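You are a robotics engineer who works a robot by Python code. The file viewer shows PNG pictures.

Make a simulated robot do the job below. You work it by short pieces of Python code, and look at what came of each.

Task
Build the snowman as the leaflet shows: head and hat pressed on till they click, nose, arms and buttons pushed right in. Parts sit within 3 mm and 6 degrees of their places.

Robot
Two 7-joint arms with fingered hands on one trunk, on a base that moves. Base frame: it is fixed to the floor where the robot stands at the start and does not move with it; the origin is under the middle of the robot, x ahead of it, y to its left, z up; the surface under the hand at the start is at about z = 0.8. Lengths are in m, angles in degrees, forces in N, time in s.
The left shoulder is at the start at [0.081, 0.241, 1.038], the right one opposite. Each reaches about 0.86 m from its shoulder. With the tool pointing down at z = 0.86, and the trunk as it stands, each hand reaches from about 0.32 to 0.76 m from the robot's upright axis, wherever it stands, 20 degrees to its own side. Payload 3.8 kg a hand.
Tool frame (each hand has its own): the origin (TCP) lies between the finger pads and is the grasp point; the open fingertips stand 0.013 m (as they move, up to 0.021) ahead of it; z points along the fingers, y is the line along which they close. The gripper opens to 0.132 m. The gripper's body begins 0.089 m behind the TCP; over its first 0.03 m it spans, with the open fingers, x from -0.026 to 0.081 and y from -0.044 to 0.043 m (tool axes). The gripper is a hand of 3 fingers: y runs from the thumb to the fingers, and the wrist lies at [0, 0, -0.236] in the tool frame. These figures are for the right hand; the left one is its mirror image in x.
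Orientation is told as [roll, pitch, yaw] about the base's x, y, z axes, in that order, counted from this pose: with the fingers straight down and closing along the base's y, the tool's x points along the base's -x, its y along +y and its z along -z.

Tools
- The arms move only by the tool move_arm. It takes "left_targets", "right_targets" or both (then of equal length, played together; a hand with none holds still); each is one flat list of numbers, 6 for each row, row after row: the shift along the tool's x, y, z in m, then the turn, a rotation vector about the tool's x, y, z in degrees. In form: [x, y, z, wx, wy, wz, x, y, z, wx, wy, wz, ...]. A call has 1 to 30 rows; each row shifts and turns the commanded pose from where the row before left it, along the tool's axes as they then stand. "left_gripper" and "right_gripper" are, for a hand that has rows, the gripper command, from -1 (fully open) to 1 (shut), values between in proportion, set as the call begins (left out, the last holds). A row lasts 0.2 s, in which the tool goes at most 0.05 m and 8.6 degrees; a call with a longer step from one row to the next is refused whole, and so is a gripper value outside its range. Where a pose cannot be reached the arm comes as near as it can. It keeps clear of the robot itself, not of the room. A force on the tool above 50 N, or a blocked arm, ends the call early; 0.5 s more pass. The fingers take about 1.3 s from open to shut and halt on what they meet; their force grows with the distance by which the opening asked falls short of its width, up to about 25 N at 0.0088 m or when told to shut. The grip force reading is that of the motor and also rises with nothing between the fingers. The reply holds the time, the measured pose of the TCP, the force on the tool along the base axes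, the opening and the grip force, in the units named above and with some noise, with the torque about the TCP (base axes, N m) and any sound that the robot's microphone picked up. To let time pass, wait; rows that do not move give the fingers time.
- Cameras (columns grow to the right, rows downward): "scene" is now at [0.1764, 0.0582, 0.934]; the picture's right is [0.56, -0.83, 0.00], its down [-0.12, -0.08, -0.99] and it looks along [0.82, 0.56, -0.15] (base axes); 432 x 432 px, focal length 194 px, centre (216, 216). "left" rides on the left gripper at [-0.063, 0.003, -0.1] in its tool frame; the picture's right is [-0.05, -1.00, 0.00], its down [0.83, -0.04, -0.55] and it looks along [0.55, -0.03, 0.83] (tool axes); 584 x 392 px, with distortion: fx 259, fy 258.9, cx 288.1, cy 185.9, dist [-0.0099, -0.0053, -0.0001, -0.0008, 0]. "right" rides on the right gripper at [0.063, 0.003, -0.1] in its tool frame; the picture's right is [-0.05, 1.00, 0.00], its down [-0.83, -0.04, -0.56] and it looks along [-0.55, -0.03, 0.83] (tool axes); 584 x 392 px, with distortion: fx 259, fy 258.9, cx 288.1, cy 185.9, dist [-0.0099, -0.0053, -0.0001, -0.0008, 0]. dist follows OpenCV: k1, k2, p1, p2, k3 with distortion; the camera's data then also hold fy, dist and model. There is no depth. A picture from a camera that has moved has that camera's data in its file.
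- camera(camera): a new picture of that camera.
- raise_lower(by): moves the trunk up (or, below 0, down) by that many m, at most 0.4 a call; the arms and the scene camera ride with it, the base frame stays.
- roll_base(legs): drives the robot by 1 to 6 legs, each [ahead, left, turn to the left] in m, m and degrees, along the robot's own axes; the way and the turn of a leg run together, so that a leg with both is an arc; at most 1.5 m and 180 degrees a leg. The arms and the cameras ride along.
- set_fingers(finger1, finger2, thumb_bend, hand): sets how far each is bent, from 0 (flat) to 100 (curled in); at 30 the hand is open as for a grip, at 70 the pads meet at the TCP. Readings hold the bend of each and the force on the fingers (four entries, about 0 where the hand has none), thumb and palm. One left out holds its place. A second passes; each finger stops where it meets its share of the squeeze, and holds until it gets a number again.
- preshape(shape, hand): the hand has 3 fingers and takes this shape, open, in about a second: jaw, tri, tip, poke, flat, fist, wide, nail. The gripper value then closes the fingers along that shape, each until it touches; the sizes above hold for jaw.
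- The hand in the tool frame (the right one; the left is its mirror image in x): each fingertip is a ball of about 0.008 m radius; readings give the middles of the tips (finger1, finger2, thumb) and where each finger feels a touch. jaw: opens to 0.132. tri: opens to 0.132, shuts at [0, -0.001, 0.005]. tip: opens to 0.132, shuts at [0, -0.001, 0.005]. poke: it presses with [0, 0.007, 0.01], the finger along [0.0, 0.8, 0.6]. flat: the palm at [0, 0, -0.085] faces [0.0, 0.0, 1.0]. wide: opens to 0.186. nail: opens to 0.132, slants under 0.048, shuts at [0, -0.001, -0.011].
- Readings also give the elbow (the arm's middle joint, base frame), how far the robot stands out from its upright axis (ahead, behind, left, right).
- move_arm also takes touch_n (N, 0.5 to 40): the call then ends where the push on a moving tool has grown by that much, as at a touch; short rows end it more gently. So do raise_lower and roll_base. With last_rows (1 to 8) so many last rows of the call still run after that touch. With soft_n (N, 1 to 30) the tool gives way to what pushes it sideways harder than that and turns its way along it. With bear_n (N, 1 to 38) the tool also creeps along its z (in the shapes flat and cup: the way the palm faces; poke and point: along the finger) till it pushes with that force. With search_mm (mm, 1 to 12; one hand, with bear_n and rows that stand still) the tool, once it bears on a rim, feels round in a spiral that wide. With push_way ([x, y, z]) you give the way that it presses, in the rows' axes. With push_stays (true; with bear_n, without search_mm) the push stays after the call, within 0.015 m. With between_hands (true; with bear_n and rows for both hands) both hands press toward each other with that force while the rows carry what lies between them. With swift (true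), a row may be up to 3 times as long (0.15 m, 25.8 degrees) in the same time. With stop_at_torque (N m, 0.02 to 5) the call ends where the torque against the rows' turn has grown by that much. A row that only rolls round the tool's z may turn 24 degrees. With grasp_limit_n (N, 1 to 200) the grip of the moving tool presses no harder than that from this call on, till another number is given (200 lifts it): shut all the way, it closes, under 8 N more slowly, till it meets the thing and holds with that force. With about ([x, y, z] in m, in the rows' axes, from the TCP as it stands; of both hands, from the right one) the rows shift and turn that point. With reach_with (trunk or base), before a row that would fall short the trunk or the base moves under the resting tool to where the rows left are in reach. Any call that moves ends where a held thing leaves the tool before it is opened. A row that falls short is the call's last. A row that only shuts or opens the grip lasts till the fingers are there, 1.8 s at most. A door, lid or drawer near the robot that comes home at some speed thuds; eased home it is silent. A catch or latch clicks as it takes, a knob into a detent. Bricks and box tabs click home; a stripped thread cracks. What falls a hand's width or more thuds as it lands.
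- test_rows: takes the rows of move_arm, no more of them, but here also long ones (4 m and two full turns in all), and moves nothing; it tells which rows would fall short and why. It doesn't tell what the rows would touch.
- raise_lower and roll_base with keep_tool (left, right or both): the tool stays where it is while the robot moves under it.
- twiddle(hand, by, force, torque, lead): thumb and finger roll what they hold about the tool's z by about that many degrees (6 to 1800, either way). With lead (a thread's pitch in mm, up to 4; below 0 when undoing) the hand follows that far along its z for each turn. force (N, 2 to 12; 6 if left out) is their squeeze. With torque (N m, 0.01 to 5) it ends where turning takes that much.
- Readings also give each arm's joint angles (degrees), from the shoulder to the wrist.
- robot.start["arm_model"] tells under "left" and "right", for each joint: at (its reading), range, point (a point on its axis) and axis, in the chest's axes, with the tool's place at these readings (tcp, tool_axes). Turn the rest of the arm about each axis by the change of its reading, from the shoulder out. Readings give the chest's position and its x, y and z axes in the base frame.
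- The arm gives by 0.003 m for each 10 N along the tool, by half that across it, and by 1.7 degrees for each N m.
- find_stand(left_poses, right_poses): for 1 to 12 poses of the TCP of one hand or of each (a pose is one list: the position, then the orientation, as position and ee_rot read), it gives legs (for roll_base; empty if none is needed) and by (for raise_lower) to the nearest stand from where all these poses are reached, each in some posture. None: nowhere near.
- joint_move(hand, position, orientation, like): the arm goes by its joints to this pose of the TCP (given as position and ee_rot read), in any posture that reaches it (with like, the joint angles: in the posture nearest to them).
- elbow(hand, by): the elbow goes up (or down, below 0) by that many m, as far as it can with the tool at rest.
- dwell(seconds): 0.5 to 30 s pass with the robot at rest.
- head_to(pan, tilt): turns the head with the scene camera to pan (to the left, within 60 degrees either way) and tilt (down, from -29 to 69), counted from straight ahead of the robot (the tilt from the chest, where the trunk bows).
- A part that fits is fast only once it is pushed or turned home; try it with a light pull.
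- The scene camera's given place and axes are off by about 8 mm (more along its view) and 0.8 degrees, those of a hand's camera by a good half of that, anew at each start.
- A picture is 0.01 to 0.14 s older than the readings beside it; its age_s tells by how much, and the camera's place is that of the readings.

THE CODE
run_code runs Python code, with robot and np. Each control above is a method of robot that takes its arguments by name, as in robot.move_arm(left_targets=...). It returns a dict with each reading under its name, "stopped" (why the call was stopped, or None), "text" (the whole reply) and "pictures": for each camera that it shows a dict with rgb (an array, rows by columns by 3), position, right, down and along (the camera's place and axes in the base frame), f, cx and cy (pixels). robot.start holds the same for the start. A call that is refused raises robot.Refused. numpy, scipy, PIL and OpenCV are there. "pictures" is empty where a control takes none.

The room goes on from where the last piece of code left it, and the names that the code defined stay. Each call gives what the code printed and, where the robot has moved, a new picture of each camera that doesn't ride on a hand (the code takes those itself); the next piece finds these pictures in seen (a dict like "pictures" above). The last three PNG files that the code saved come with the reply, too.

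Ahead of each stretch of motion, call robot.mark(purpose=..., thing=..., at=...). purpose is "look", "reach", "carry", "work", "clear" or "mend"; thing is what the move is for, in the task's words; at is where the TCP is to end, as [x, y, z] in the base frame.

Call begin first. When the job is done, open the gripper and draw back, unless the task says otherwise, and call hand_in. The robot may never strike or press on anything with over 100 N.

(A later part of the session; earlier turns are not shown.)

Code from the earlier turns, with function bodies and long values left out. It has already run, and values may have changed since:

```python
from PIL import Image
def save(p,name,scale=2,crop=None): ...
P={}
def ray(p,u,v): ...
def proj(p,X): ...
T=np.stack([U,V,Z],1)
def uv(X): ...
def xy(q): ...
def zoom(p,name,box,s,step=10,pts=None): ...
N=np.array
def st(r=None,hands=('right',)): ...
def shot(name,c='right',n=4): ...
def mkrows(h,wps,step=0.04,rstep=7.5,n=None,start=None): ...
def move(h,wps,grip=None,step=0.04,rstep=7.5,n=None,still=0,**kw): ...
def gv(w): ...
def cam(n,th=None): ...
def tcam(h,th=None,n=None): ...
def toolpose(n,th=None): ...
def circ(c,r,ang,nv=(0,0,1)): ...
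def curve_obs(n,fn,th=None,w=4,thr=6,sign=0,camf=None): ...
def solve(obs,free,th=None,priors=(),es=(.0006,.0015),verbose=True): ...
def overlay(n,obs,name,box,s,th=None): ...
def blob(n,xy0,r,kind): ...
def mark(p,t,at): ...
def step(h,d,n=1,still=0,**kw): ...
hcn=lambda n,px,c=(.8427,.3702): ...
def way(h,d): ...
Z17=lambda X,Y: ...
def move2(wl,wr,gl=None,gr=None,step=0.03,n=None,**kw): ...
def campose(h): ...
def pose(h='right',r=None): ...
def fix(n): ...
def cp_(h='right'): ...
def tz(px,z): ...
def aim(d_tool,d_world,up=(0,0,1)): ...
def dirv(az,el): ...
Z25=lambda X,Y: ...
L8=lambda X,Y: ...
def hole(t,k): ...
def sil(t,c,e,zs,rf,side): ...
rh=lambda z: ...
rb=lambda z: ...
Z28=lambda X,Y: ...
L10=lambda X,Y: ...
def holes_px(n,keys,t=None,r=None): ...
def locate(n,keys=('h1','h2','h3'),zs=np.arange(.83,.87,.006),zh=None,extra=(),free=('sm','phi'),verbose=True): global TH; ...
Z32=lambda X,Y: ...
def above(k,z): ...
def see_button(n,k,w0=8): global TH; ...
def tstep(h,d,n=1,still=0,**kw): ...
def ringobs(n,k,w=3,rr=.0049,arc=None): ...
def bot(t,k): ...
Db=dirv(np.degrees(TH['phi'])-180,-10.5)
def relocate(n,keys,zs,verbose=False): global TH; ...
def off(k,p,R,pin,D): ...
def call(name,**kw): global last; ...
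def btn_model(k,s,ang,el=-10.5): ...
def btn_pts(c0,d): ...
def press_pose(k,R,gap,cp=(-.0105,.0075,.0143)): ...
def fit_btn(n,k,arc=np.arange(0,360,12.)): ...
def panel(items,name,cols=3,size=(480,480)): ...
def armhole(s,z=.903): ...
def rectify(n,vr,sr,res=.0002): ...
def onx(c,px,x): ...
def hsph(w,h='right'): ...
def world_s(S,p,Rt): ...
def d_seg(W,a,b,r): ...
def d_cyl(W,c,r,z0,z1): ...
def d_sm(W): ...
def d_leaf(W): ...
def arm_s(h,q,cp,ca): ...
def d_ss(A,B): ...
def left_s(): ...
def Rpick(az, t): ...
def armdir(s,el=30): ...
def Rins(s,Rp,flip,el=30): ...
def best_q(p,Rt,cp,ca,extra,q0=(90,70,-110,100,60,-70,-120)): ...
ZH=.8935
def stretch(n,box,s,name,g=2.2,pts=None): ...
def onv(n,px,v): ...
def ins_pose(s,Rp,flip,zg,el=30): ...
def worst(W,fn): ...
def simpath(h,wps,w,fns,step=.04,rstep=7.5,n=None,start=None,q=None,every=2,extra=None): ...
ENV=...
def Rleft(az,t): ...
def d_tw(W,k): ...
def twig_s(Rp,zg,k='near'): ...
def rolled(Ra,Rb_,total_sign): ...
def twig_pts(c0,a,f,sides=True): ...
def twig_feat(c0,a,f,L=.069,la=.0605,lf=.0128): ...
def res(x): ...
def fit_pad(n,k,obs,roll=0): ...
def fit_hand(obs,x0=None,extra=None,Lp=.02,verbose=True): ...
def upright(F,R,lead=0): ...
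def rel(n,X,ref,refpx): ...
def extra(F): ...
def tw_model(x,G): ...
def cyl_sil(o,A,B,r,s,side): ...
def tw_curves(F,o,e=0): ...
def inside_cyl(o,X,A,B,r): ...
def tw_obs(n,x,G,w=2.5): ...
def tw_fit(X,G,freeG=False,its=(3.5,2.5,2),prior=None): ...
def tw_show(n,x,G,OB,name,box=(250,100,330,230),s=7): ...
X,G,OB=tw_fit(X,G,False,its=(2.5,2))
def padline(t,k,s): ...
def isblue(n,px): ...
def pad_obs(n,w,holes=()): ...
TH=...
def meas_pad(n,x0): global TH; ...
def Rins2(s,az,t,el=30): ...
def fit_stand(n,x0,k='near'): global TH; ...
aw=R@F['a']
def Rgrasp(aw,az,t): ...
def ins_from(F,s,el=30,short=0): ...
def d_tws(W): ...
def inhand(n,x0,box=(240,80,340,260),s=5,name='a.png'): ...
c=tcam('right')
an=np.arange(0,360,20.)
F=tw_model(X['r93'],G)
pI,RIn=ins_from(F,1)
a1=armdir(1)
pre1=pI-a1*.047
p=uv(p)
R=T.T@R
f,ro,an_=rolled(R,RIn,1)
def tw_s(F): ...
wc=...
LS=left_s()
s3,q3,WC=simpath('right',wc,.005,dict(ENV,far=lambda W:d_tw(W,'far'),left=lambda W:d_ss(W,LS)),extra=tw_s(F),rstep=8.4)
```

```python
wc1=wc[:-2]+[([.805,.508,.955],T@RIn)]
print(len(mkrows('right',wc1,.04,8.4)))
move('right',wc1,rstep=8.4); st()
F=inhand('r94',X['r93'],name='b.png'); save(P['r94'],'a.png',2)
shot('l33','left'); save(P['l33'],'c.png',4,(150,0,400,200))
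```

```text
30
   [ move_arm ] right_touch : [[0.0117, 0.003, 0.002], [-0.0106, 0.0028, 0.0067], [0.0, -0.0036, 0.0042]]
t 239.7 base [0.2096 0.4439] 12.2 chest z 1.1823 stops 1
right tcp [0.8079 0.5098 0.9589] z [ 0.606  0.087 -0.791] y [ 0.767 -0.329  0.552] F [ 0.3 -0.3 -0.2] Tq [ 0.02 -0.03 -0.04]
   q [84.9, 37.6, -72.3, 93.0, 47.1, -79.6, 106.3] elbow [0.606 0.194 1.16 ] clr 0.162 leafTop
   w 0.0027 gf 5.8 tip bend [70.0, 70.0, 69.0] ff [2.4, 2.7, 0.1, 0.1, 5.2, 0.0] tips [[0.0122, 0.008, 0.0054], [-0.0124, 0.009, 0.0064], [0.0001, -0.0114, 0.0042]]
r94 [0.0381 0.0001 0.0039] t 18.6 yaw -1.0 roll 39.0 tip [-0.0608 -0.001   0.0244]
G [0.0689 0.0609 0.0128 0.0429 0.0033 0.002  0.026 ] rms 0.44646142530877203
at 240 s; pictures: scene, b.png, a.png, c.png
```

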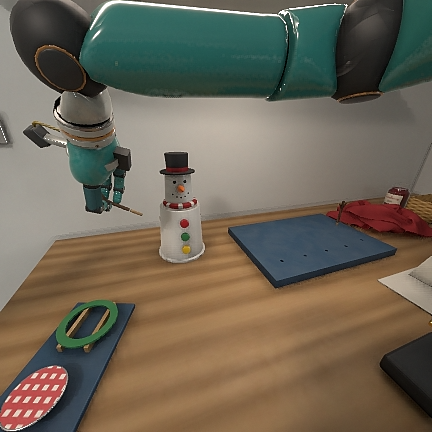

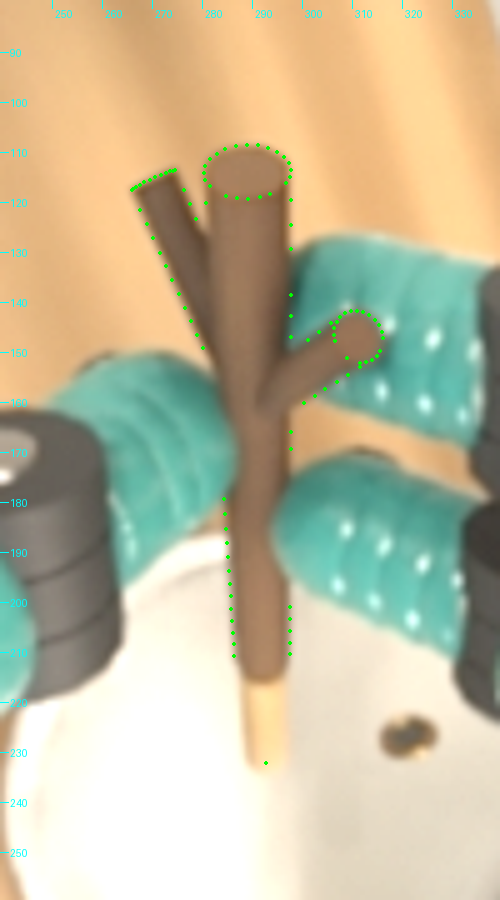

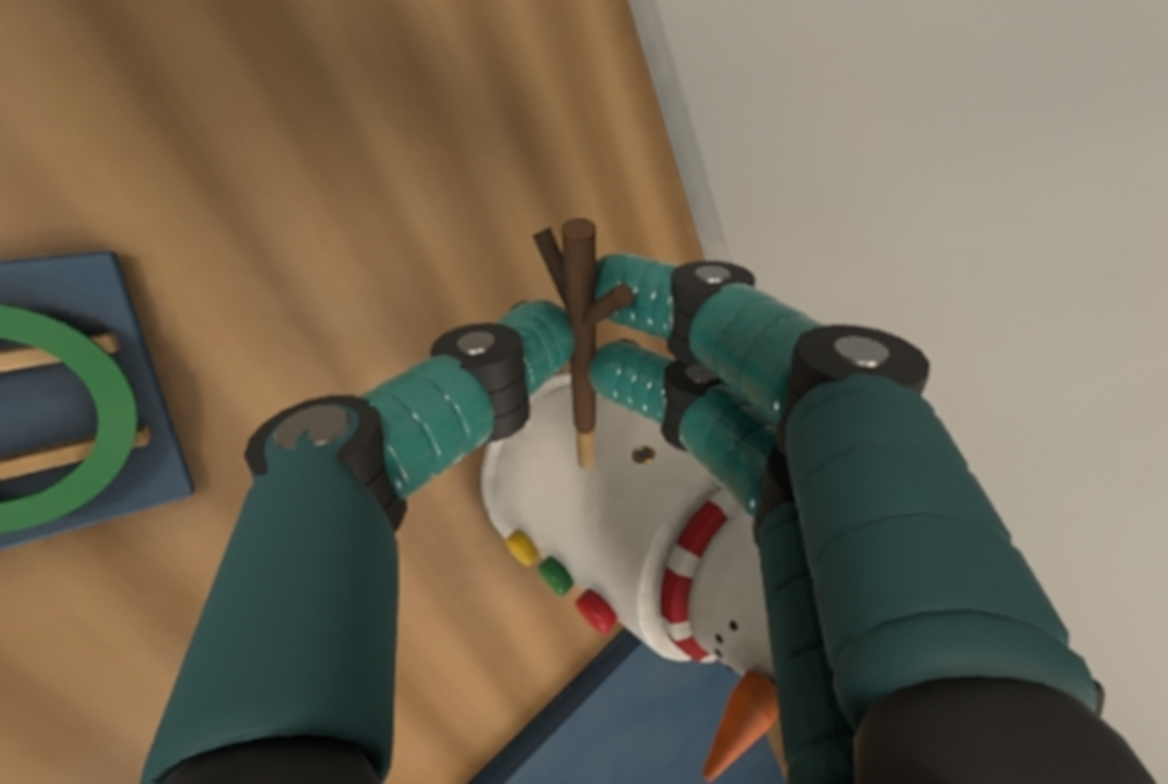

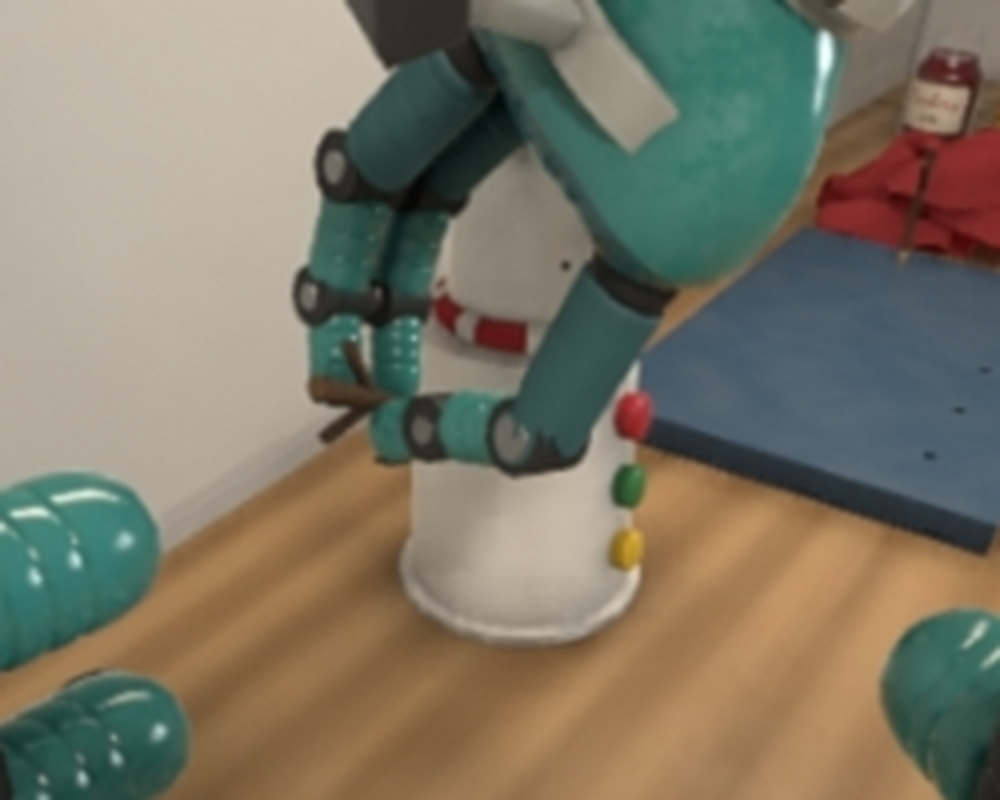

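```python
print(TH['bt'],TH['rim_r'],TH['ring_r'])
c=cam('r94'); an=np.arange(0,360,10.)
pts=np.r_[circ(TH['sm']+[0,0,.925],.045,an),circ(TH['sm']+[0,0,.8],.058,an),[armhole(1,ZH)],np.concatenate([btn_model(k,s,np.arange(0,360,30.)) for k in ('h1','h2','h3') for s in (.009,)]),[hole(TH,'nose')],[hole(TH,'nose')-Db*.034]]
zoom(P['r94'],'a.png',(230,180,400,392),5,pts=proj(c,pts))
zoom(P['r94'],'b.png',(306,212,336,242),24,step=5)
```

```text
[0.0003 0.0025 0.005 ] 0.05220270078396946 0.004932504433834793
at 240 s; pictures: a.png, b.png
```

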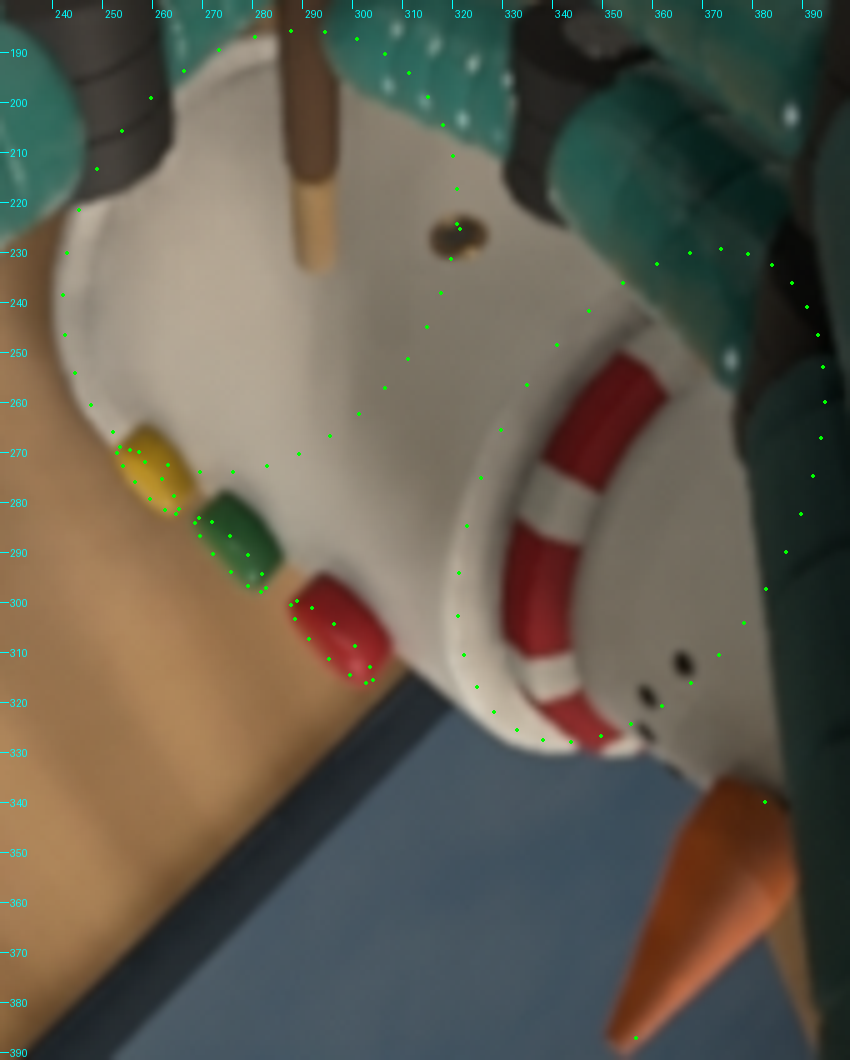

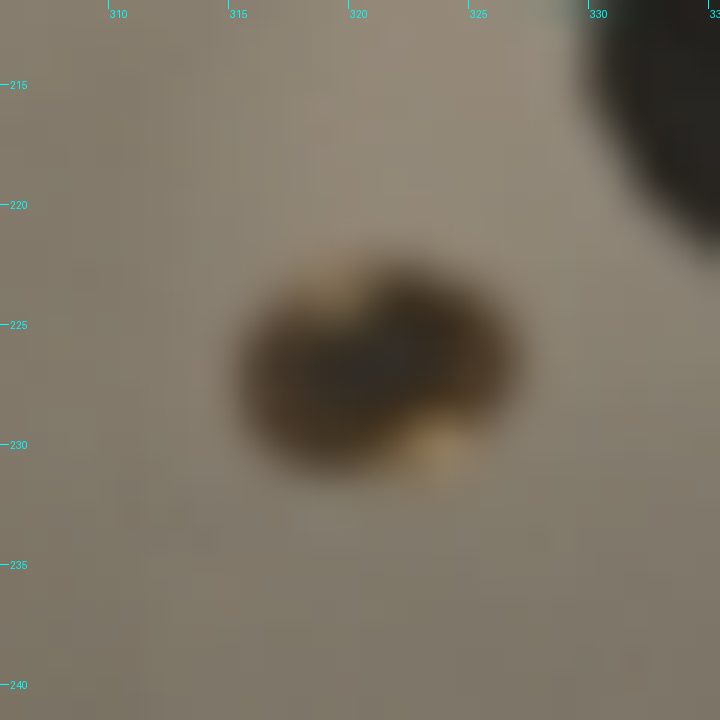

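```python
def side_obs(n,s,w):
    g=[curve_obs(n,lambda t,c,e,k=k:btn_model(k,.0085,np.arange(0,360,15.)+e),w=w,thr=6) for k in ('h1','h2','h3')]
    return g
TH['e_r94']=np.zeros(6); c=cam('r94')
o,d=ray(c,321.2,226.6); h=armhole(1,ZH); hp=o+d*((h-o)@d); print('hole seen',hp-h)
TH['e_r94'][:3]=h-hp; fix('r94')
pI,RIn=ins_from(F,1); pre=pI-a1*(.026+.014)
print(pre)
move('right',[((uv(pose('right')[0])+pre)/2+[.008,.002,0],T@RIn),(pre,T@RIn)],n=4,still=1); st()
F=inhand('r95',X['r94'],name='b.png'); save(P['r95'],'a.png',2)
shot('l34','left'); shot('s28','scene')
im=Image.new('RGB',(1500,800)); zoom(P['l34'],'t.png',(220,60,300,140),10); im.paste(Image.open('t.png'),(0,0)); zoom(P['s28'],'t.png',(120,180,190,260),10); im.paste(Image.open('t.png'),(800,0)); im.save('c.png')
```

```text
hole seen [-0.0009 -0.0008  0.0001]
[0.8444 0.483  0.9351]
   [ move_arm ] right_touch : [[0.0105, 0.0028, 0.0024], [-0.012, 0.003, 0.0074], [-0.0004, -0.0028, 0.004]]
t 241.0 base [0.2096 0.4439] 12.2 chest z 1.1823 stops 1
right tcp [0.8445 0.4838 0.9326] z [ 0.602  0.076 -0.795] y [ 0.77  -0.319  0.553] F [-0.2 -0.1 -0.1] Tq [ 0.01  0.02 -0.01]
   q [82.2, 38.8, -72.7, 86.8, 46.5, -73.7, 100.5] elbow [0.604 0.183 1.15 ] clr 0.147 leafTop
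   w 0.0027 gf 6.1 tip bend [70.0, 70.0, 69.0] ff [2.4, 2.6, 0.1, 0.0, 5.3, 0.0] tips [[0.0122, 0.008, 0.0054], [-0.0124, 0.009, 0.0064], [0.0001, -0.0114, 0.0042]]
r95 [0.0381 0.0001 0.0039] t 18.9 yaw -1.1 roll 39.2 tip [-0.0606 -0.0012  0.0247]
G [0.0689 0.0609 0.0128 0.0429 0.0033 0.002  0.026 ] rms 0.5026790005227454
at 241 s; pictures: scene, a.png, t.png, c.png
```

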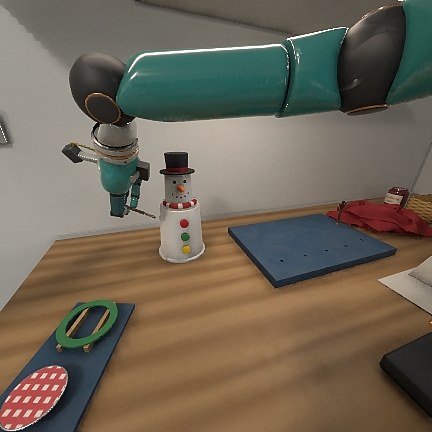

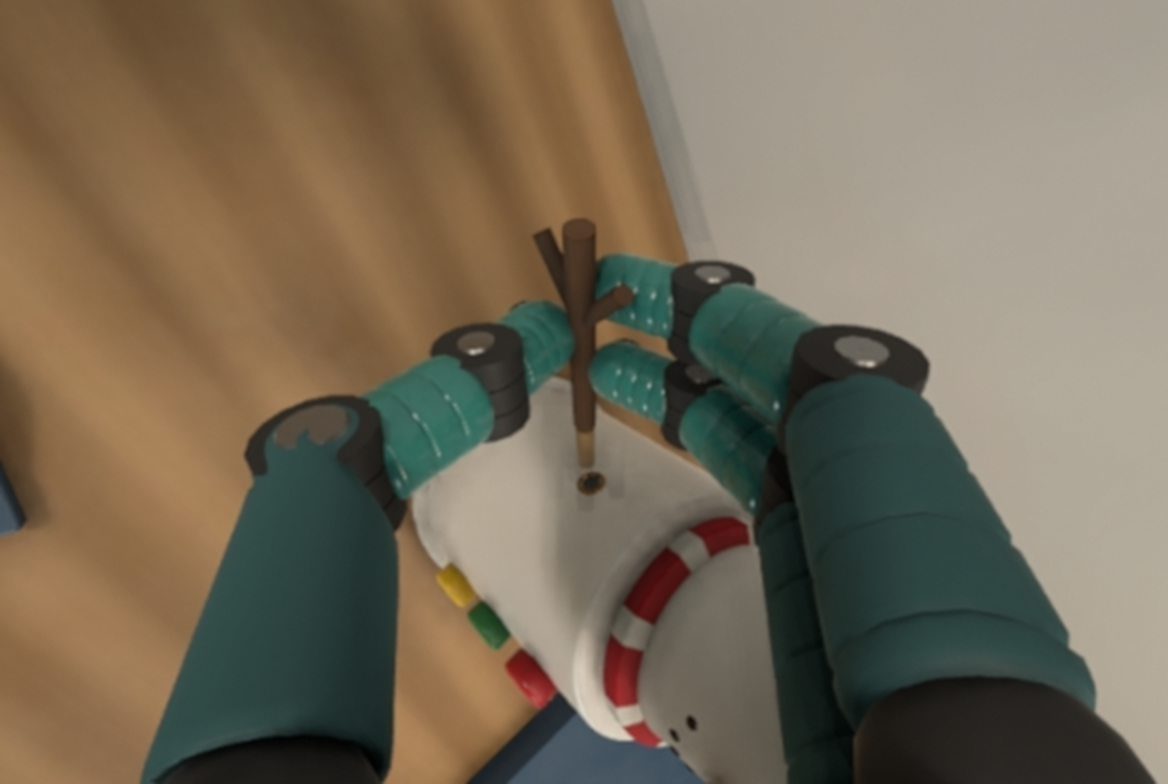

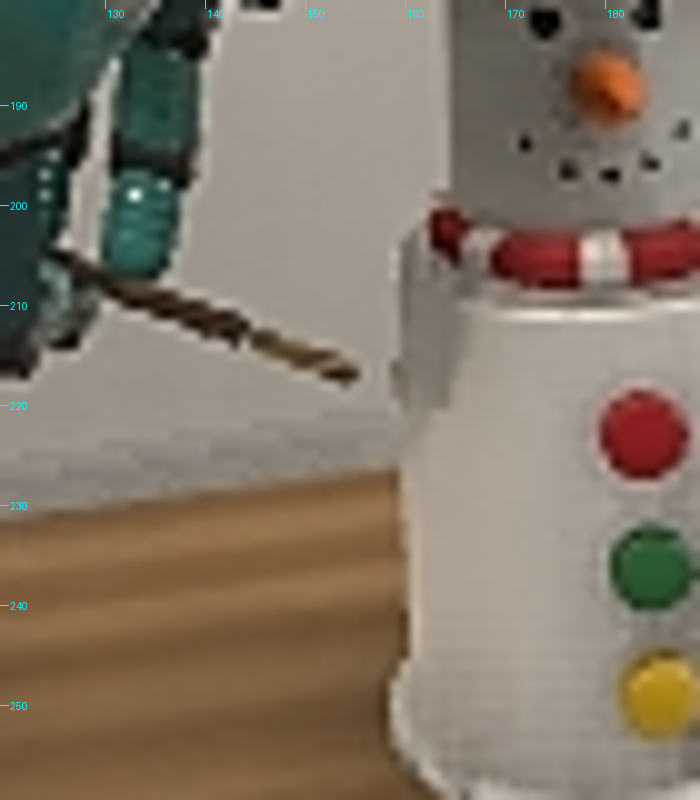

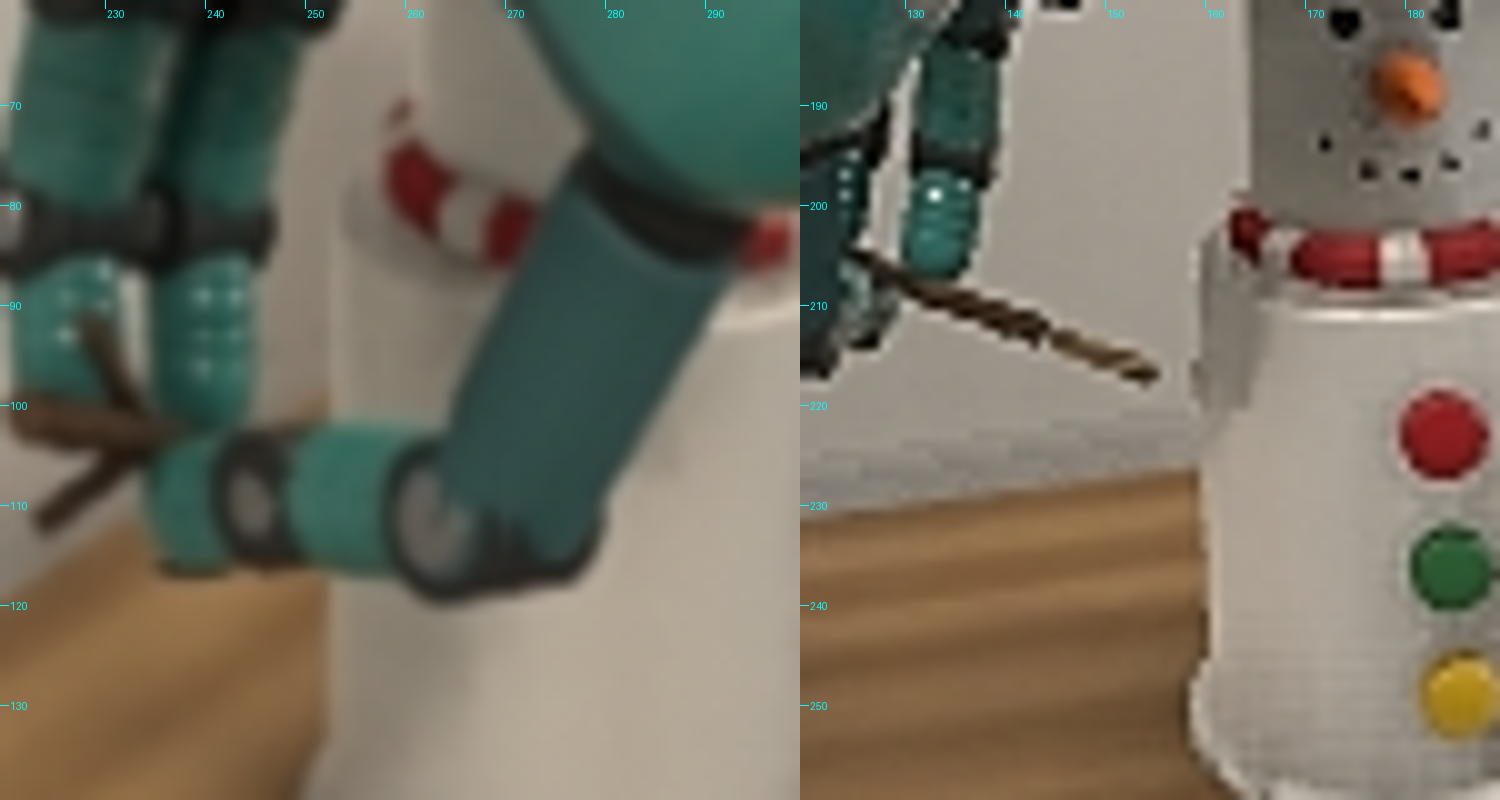

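```python
def ring_side(n,s,w,arc=None):
    arc=np.arange(0,360,20.) if arc is None else arc
    def fn(t,c,e):
        h=armhole(s,t['zh']); nv=(h-t['sm'])*N([1,1,0]); nv=nv/np.linalg.norm(nv)+[0,0,.0615]; return circ(h+nv*t['hoff'],t['ring2'],arc+e,nv)
    return curve_obs(n,fn,w=w,thr=4)
def rim_obs(n,w,arc): return curve_obs(n,lambda t,c,e:circ(t['sm']+[0,0,t['rimz']],t['rimr'],arc+e),w=w,thr=6)
def sil2(t,c,e,zs,side):
    out=[]
    for z in zs+e*.001:
        r=rb(z); d=c['position']-t['sm']; D=np.hypot(d[0],d[1]); a=np.arctan2(d[1],d[0])+side*np.arccos(rb(d[2])/D)
        out.append(t['sm']+[r*np.cos(a),r*np.sin(a),z])
    return N(out)
TH.update(zh=ZH,hoff=0.,ring2=.0049)
TH['e_r95']=TH['e_r94'].copy()
def front_arc(n,k):
    # rim of the button's face, the part seen against the background
    an=np.arange(0,360,15.); c=cam(n); pts=btn_model(k,.0088,an); px=proj(c,pts); cc=proj(c,hole(TH,k)-Db*.0088)[0]; dr=cc-proj(c,hole(TH,k))[0]
    return an[((px-cc)@dr>0)&(px[:,1]<388)]
def obs_side(n,s,w,zs=None):
    g=[ring_side(n,s,w)]+[curve_obs(n,lambda t,c,e,k=k,a=front_arc(n,k):btn_model(k,.0088,a+e),w=w,thr=6) for k in ('h1','h2','h3')]
    for side,z in (zs or {}).items(): g.append(curve_obs(n,lambda t,c,e,side=side,z=z:sil2(t,c,e,z,side),w=w,thr=6))
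    return g
Z94={1:np.r_[.848,.85,.882,.884,.912,.915,.918]}; Z95={1:np.r_[.848,.85,.882,.884,.912,.915,.918],-1:np.arange(.86,.9,.004)}
for w in (4,2.5,2):
    g=obs_side('r94',1,w,Z94)+obs_side('r95',1,w,Z95)
    TH=solve(g,['e_r94','e_r95','zh','ring2'],es=(.002,.001),verbose=(w==2))
ZH=TH['zh']; fix('r95'); p,R=toolpose('r95')
def offs(s,F,p,R):
    a=armdir(s); d=p+R@F['tip']-armhole(s,ZH); al=d@a; l=d-al*a; up=N([0,0,1.])-a*a[2]; up/=np.linalg.norm(up); nn=np.cross(a,up); nn*=np.sign(nn[0])
    aw=R@F['a']; fw=R@F['f']
    print('tip along %.4f  up %.4f  +u %.4f | dir el %.1f  +u %.1f | fork off vertical %.1f'%(al,l@up,l@nn,np.degrees(np.arcsin(-aw[2])),np.degrees(aw@nn),np.degrees(np.arcsin(fw@nn)))); return al,l
offs(1,F,p,R)
overlay('r95',g,'a.png',(190,180,400,392),5)
cs=cam('s28'); ref=hole(TH,'h3')-Db*.0088; refpx=blob('s28',(183.7,222.8),7,'red'); print(refpx,proj(cs,ref))
zoom(P['s28'],'b.png',(120,190,190,240),16,pts=[rel('s28',q,ref,refpx) for q in [armhole(1,ZH),p+R@F['tip'],p+R@F['sh'],p+R@(F['sh']-F['a']*.025)]])
```

```text
e_r94 [ 0.0005  0.0018  0.0021 -0.0001  0.0001 -0.    ] +- [0.0003 0.0006 0.0007 0.001  0.001  0.001 ]
e_r95 [ 0.0004 -0.0009  0.0005 -0.0003  0.0009 -0.0006] +- [0.0002 0.0004 0.0004 0.001  0.001  0.001 ]
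zh 0.8947 +- [0.0004]
ring2 0.0051 +- [0.0001]
rms 0.93
tip along -0.0117  up -0.0020  +u -0.0009 | dir el 30.3  +u 0.1 | fork off vertical 0.3
[183.808  223.2703] [[184.874  223.3216]]
at 241 s; pictures: a.png, b.png
```

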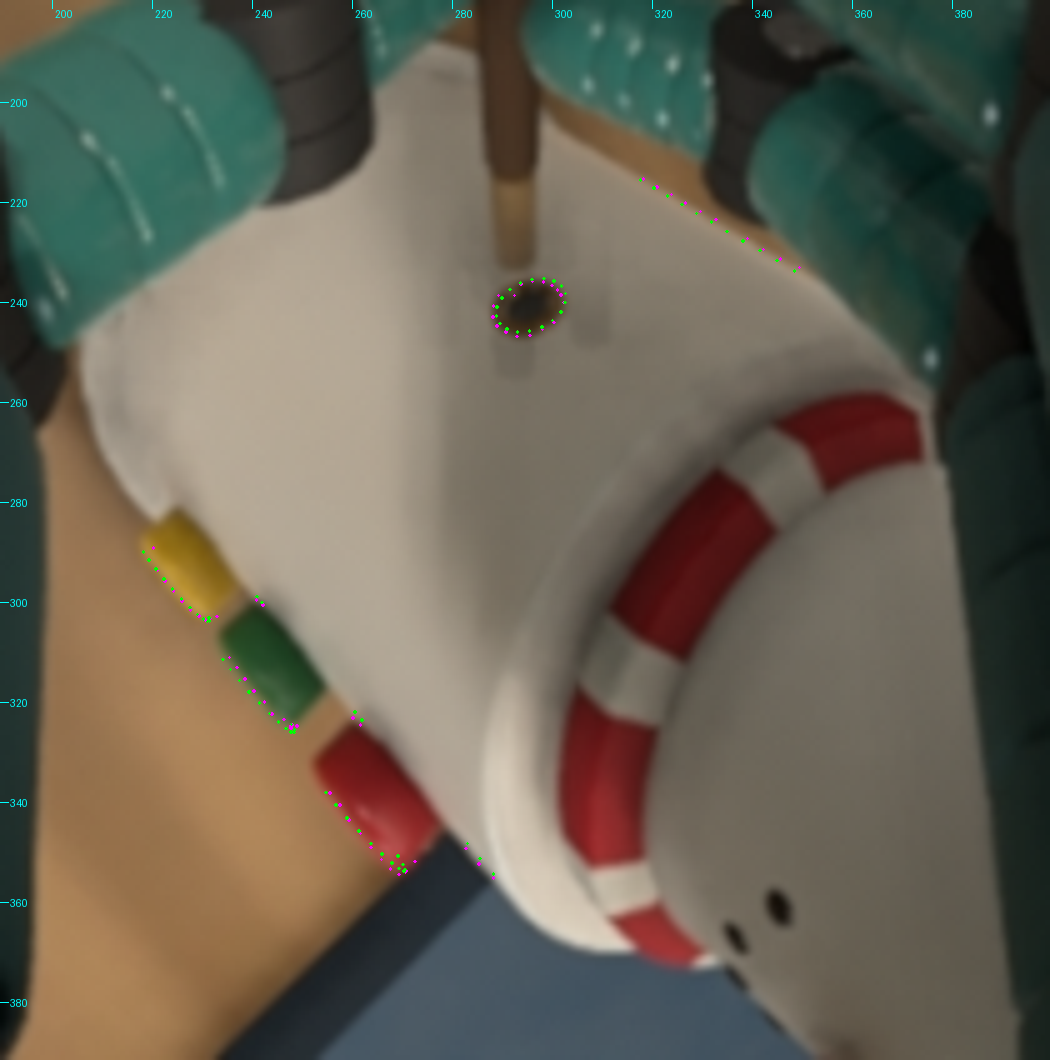

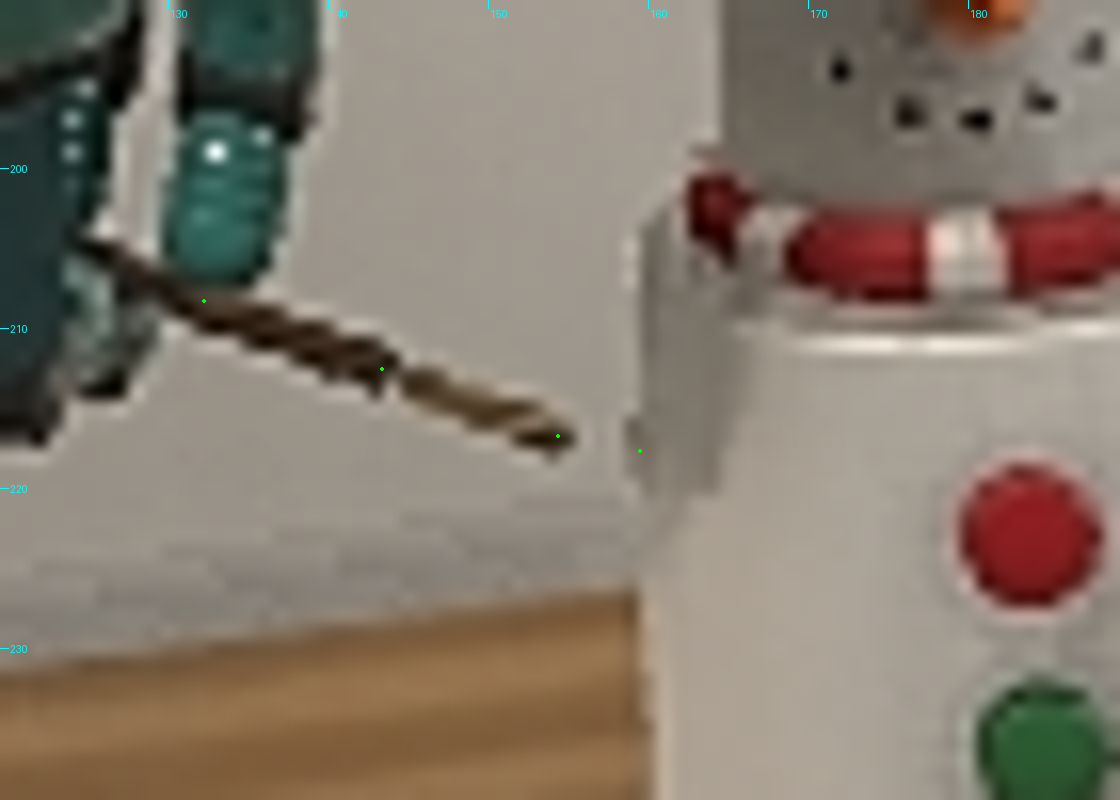

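```python
a1=armdir(1); up1=N([0,0,1.])-a1*a1[2]; up1/=np.linalg.norm(up1); n1=np.cross(a1,up1); n1*=np.sign(n1[0])
step('right',a1*.008+up1*.0019+n1*.0009,n=2,still=1); st()
F=inhand('r96',X['r95'],name='b.png'); shot('s29','scene')
def reloc_side(n,s,zs,prev=None,ring=None):
    global TH
    TH['e_'+n]=TH['e_'+prev].copy() if prev else np.zeros(6)
    for w in (4,2.5,2):
        g=obs_side(n,s,w,zs)
        if ring is not None: g=([ring_side(n,s,w,ring)] if len(ring) else [])+g[1:]
        TH=solve(g,['e_'+n],es=(.002,.001),verbose=False)
    fix(n); p,R=toolpose(n); print('e',TH['e_'+n][:3]); return g,p,R
g,p,R=reloc_side('r96',1,Z95,'r95'); offs(1,F,p,R)
overlay('r96',g,'a.png',(270,205,320,255),16)
zoom(P['s29'],'c.png',(120,190,190,240),16,pts=[rel('s29',q,ref,refpx) for q in [armhole(1,ZH),p+R@F['tip'],p+R@F['sh'],p+R@(F['sh']-F['a']*.025)]])
```

```text
[ move_arm ] right_touch : [[0.0108, 0.0031, 0.0023], [-0.0119, 0.0026, 0.0072], [0.0011, -0.0036, 0.0041]]
t 241.8 base [0.2096 0.4439] 12.2 chest z 1.1823 stops 1
right tcp [0.8467 0.4753 0.9302] z [ 0.602  0.076 -0.795] y [ 0.77  -0.319  0.553] F [ 0.6 -0.6  0.7] Tq [ 0.01  0.03 -0.01]
   q [81.5, 39.8, -72.6, 87.5, 46.2, -73.2, 100.3] elbow [0.602 0.179 1.151] clr 0.141 leafTop
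   w 0.0027 gf 6.1 tip bend [70.0, 70.0, 69.0] ff [2.4, 2.6, 0.0, 0.1, 5.3, 0.0] tips [[0.0122, 0.008, 0.0054], [-0.0124, 0.009, 0.0064], [0.0001, -0.0114, 0.0042]]
r96 [0.0381 0.0001 0.0041] t 18.9 yaw -1.1 roll 39.2 tip [-0.0607 -0.0011  0.0249]
G [0.0689 0.0609 0.0128 0.0429 0.0033 0.002  0.026 ] rms 0.4149134205888733
e [ 0.0001 -0.0016  0.0007]
tip along -0.0030  up -0.0008  +u 0.0010 | dir el 30.2  +u 0.1 | fork off vertical 0.4
at 242 s; pictures: scene, b.png, a.png, c.png
```

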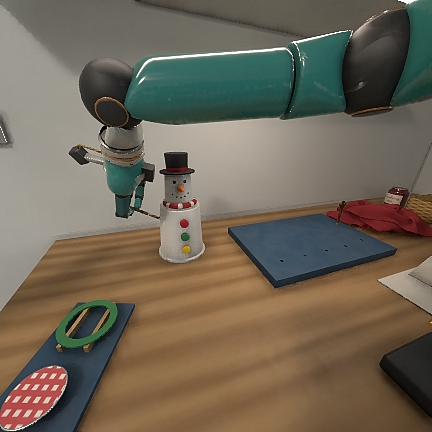

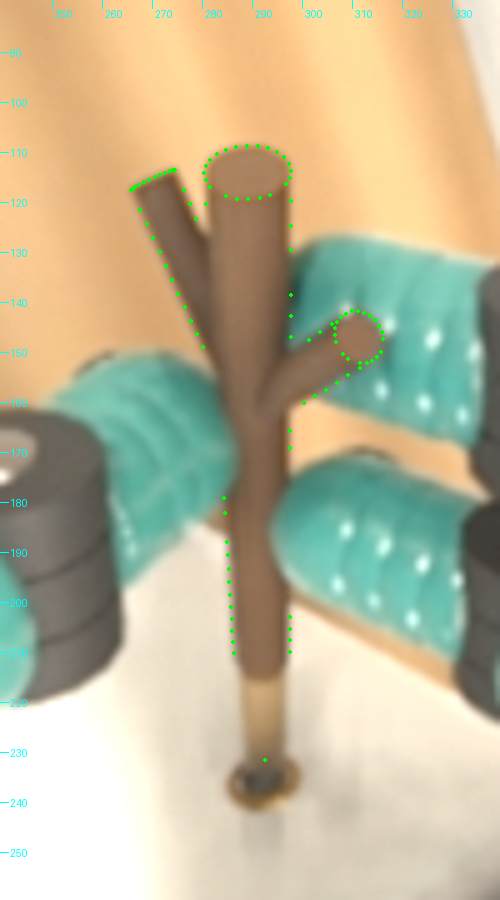

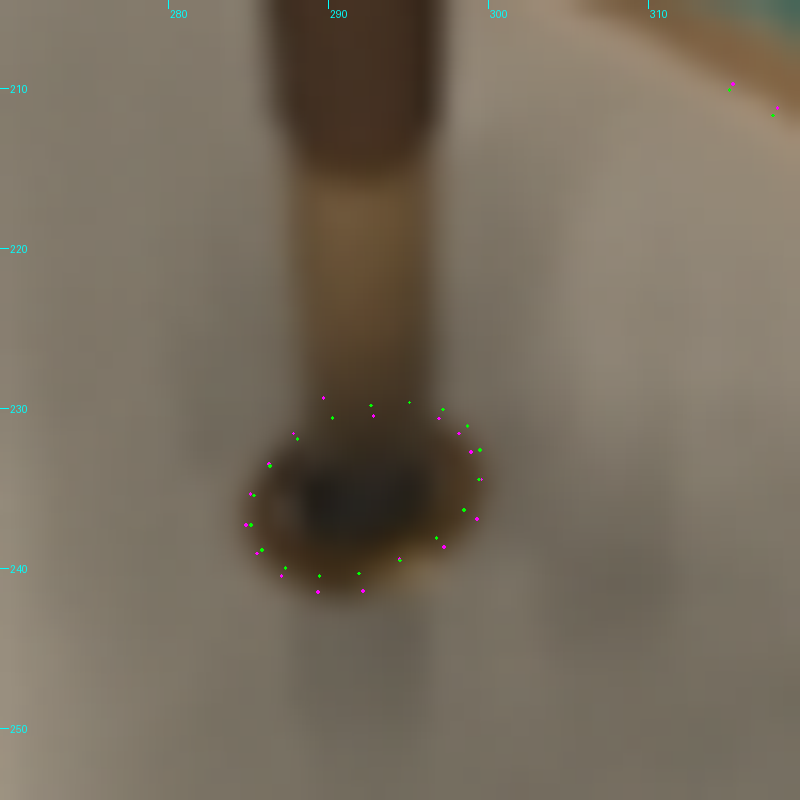

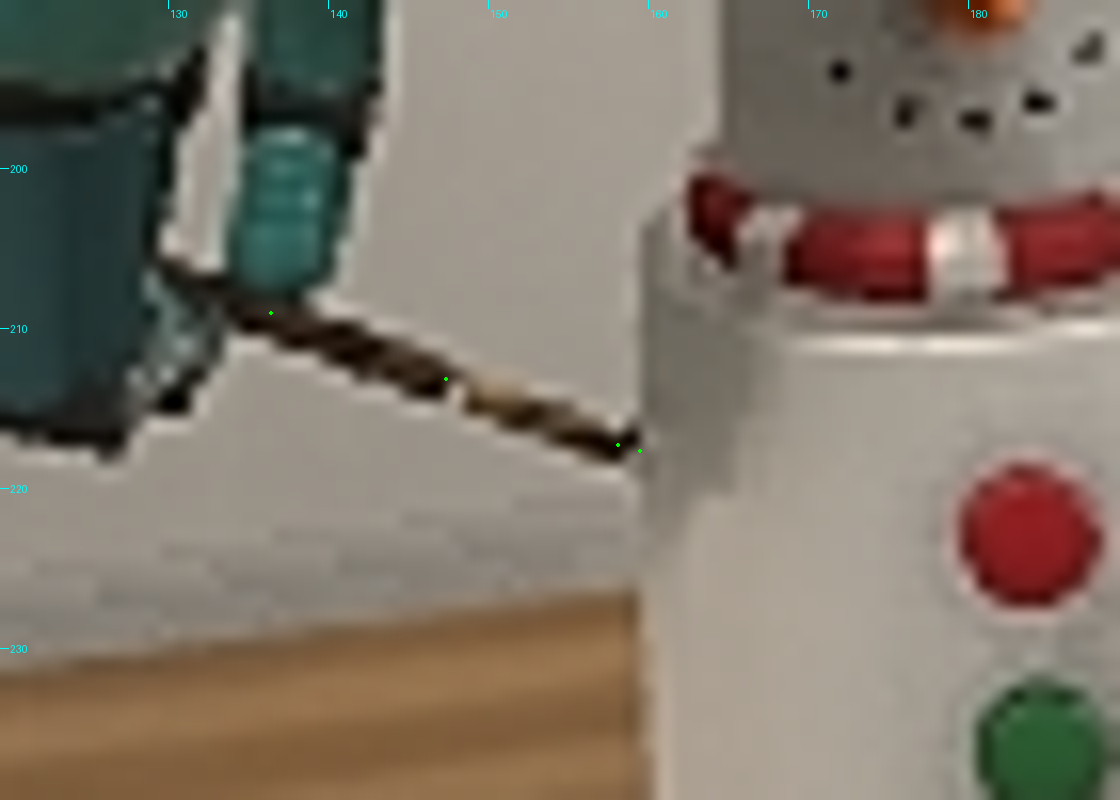

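```python
mark('work','first twig arm',pI)
R=pose('right')[1]
rows=[np.r_[R.T@xy(a1*.0005+up1*.0009-n1*.0009),0,0,0]]+[np.r_[R.T@xy(a1*.0025),0,0,0]]*2+[np.r_[R.T@xy(a1*.003),0,0,0]]*3
r=call('move_arm',right_targets=[float(x) for x in np.ravel(rows)],touch_n=1.8); st()
F=inhand('r97',X['r96'],name='b.png'); shot('s30','scene')
g,p,R=reloc_side('r97',1,Z95,'r96'); offs(1,F,p,R)
save(P['r97'],'a.png',2)
zoom(P['s30'],'c.png',(120,150,200,240),11,pts=[rel('s30',q,ref,refpx) for q in [armhole(1,ZH),p+R@F['tip'],p+R@F['sh'],p+R@(F['sh']-F['a']*.025)]])
```

```text
[ move_arm ] right_touch : [[0.0112, 0.0035, 0.002], [-0.0112, 0.0038, 0.0067], [0.0005, -0.0041, 0.0044]]
t 243.4 base [0.2096 0.4439] 12.2 chest z 1.1823 stops 1
right tcp [0.8442 0.4618 0.9231] z [ 0.602  0.076 -0.795] y [ 0.77  -0.319  0.553] F [-0.9  0.2  0.3] Tq [-0.01  0.01 -0.05]
   q [80.8, 42.1, -73.8, 89.6, 46.1, -72.0, 101.2] elbow [0.603 0.166 1.148] clr 0.129 leafTop
   w 0.0029 gf 5.8 tip bend [70.0, 70.0, 69.0] ff [2.5, 2.8, 0.0, 0.1, 5.3, 0.0] tips [[0.0117, 0.0094, 0.0049], [-0.0119, 0.009, 0.0052], [0.0001, -0.0114, 0.0042]]
r97 [0.0382 0.0001 0.0041] t 18.4 yaw -1.1 roll 39.2 tip [-0.0609 -0.0012  0.0244]
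G [0.0689 0.0609 0.0128 0.0429 0.0033 0.002  0.026 ] rms 0.4317331899991497
e [0.0001 0.0004 0.0011]
tip along 0.0121  up 0.0012  +u -0.0010 | dir el 29.9  +u -0.2 | fork off vertical 0.3
at 243 s; pictures: scene, b.png, a.png, c.png
```

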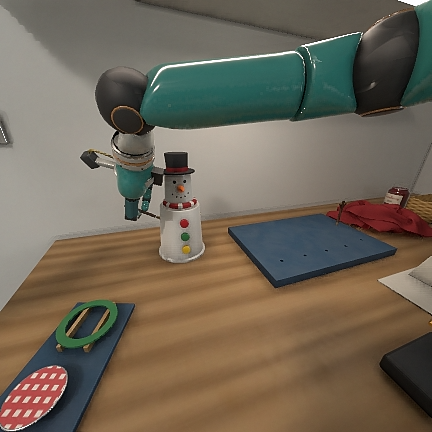

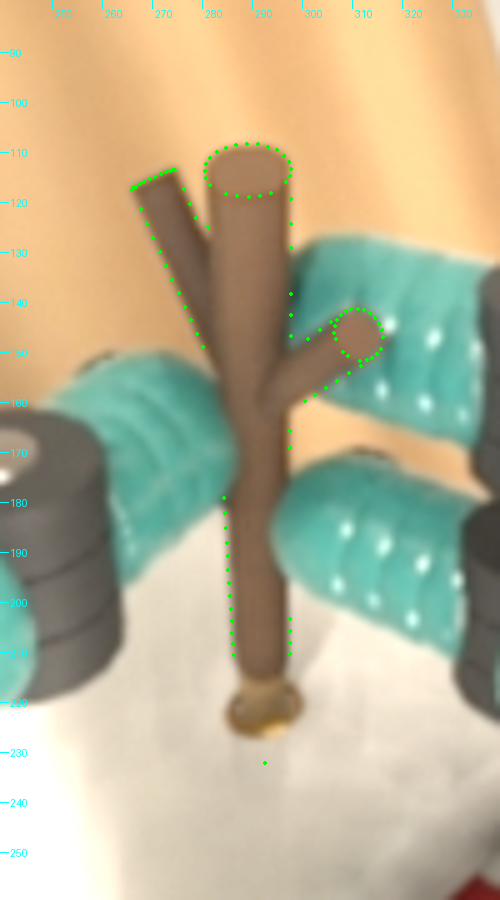

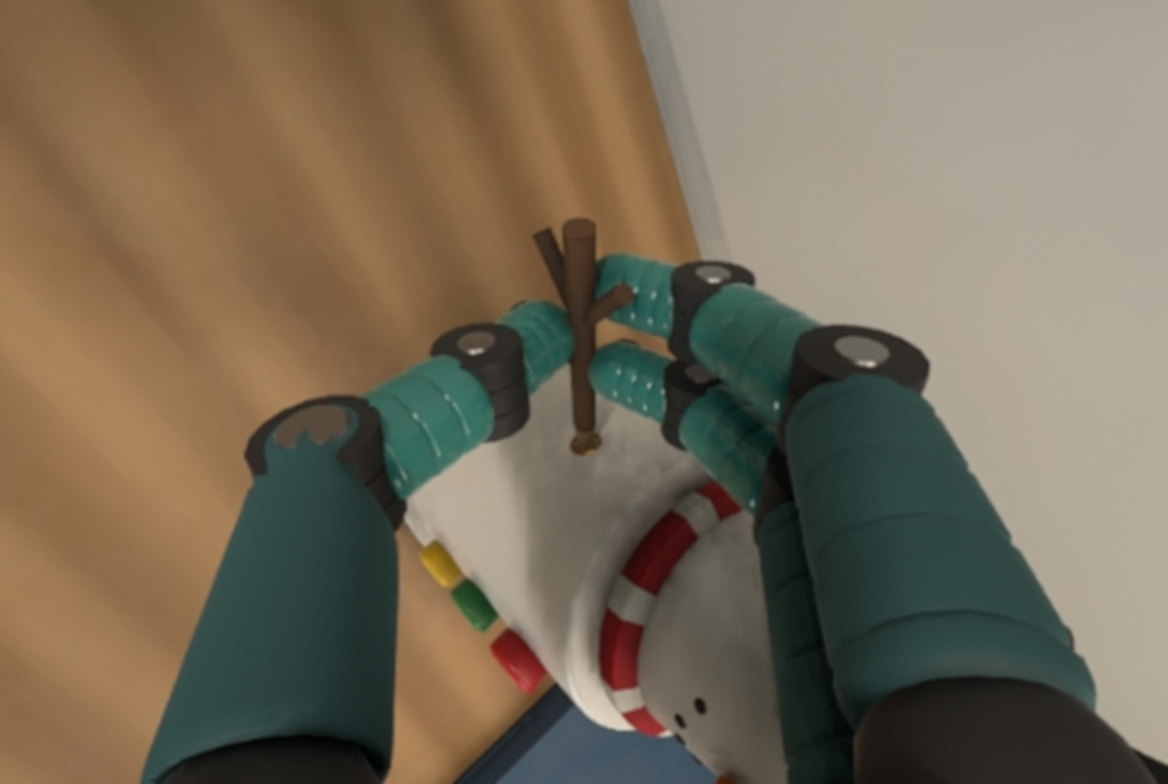

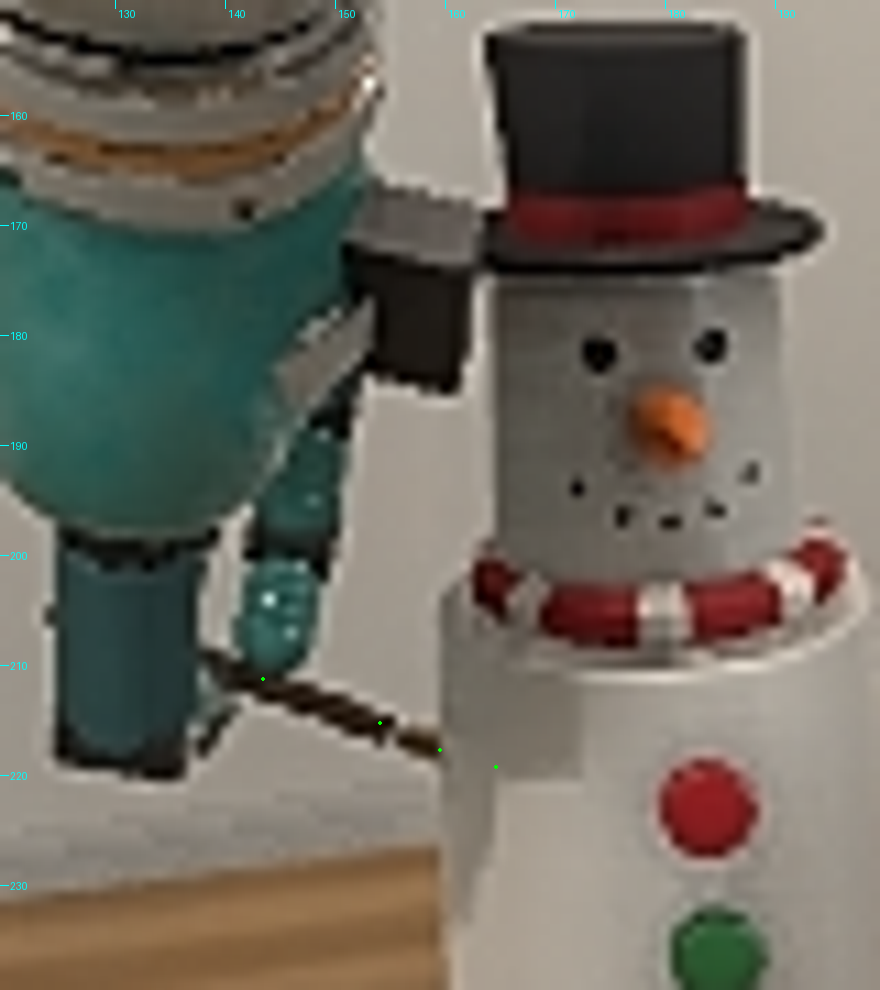

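```python
R=pose('right')[1]
rows=[np.r_[R.T@xy(a1*.003-up1*.0004+n1*.0003),0,0,0]]+[np.r_[R.T@xy(a1*.003),0,0,0]]*2+[np.r_[R.T@xy(a1*.002),0,0,0]]*4
r=call('move_arm',right_targets=[float(x) for x in np.ravel(rows)],touch_n=2.2); st()
F=inhand('r98',X['r97'],name='b.png'); shot('s31','scene')
g,p,R=reloc_side('r98',1,Z95,'r97',ring=np.arange(0,360,20.)); offs(1,F,p,R)
overlay('r98',g,'a.png',(190,180,400,392),5)
print(blob('s31',(183.7,222.8),7,'red'),refpx)
zoom(P['s31'],'c.png',(120,150,200,240),11,pts=[rel('s31',q,ref,refpx) for q in [armhole(1,ZH),p+R@F['tip'],p+R@F['sh'],p+R@(F['sh']-F['a']*.025)]])
```

```text
STOPPED move_arm : stopped in row 5 (right hand): the force on the tool changed by as much as was asked; the commanded pose now lies on the row's line, as far along as the tool go
   [ move_arm ] right_touch : [[0.0109, 0.0033, 0.0036], [-0.0113, 0.0034, 0.0068], [-0.0001, -0.004, 0.0038]]
t 244.9 base [0.2096 0.4439] 12.2 chest z 1.1823 stops 1
right tcp [0.8459 0.4535 0.919 ] z [ 0.602  0.076 -0.795] y [ 0.77  -0.319  0.553] F [-0.4  0.6  0.4] Tq [-0.01  0.06  0.  ]
   q [79.9, 43.1, -73.7, 90.2, 45.7, -71.4, 100.9] elbow [0.599 0.159 1.146] clr 0.121 leafTop
   w 0.003 gf 5.9 tip bend [70.0, 70.0, 69.0] ff [2.7, 3.0, 0.0, 0.0, 5.7, 0.0] tips [[0.0117, 0.0094, 0.0049], [-0.012, 0.0076, 0.005], [0.0001, -0.0114, 0.0042]]
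r98 [0.0379 0.0001 0.004 ] t 17.4 yaw -1.4 roll 39.1 tip [-0.0609 -0.0015  0.0231]
G [0.0689 0.0609 0.0128 0.0429 0.0033 0.002  0.026 ] rms 0.479093540471677
e [-0.0006 -0.0013  0.    ]
tip along 0.0214  up 0.0016  +u -0.0011 | dir el 29.3  +u -1.0 | fork off vertical 0.2
[183.8198 223.2052] [183.808  223.2703]
at 245 s; pictures: scene, b.png, a.png, c.png
```

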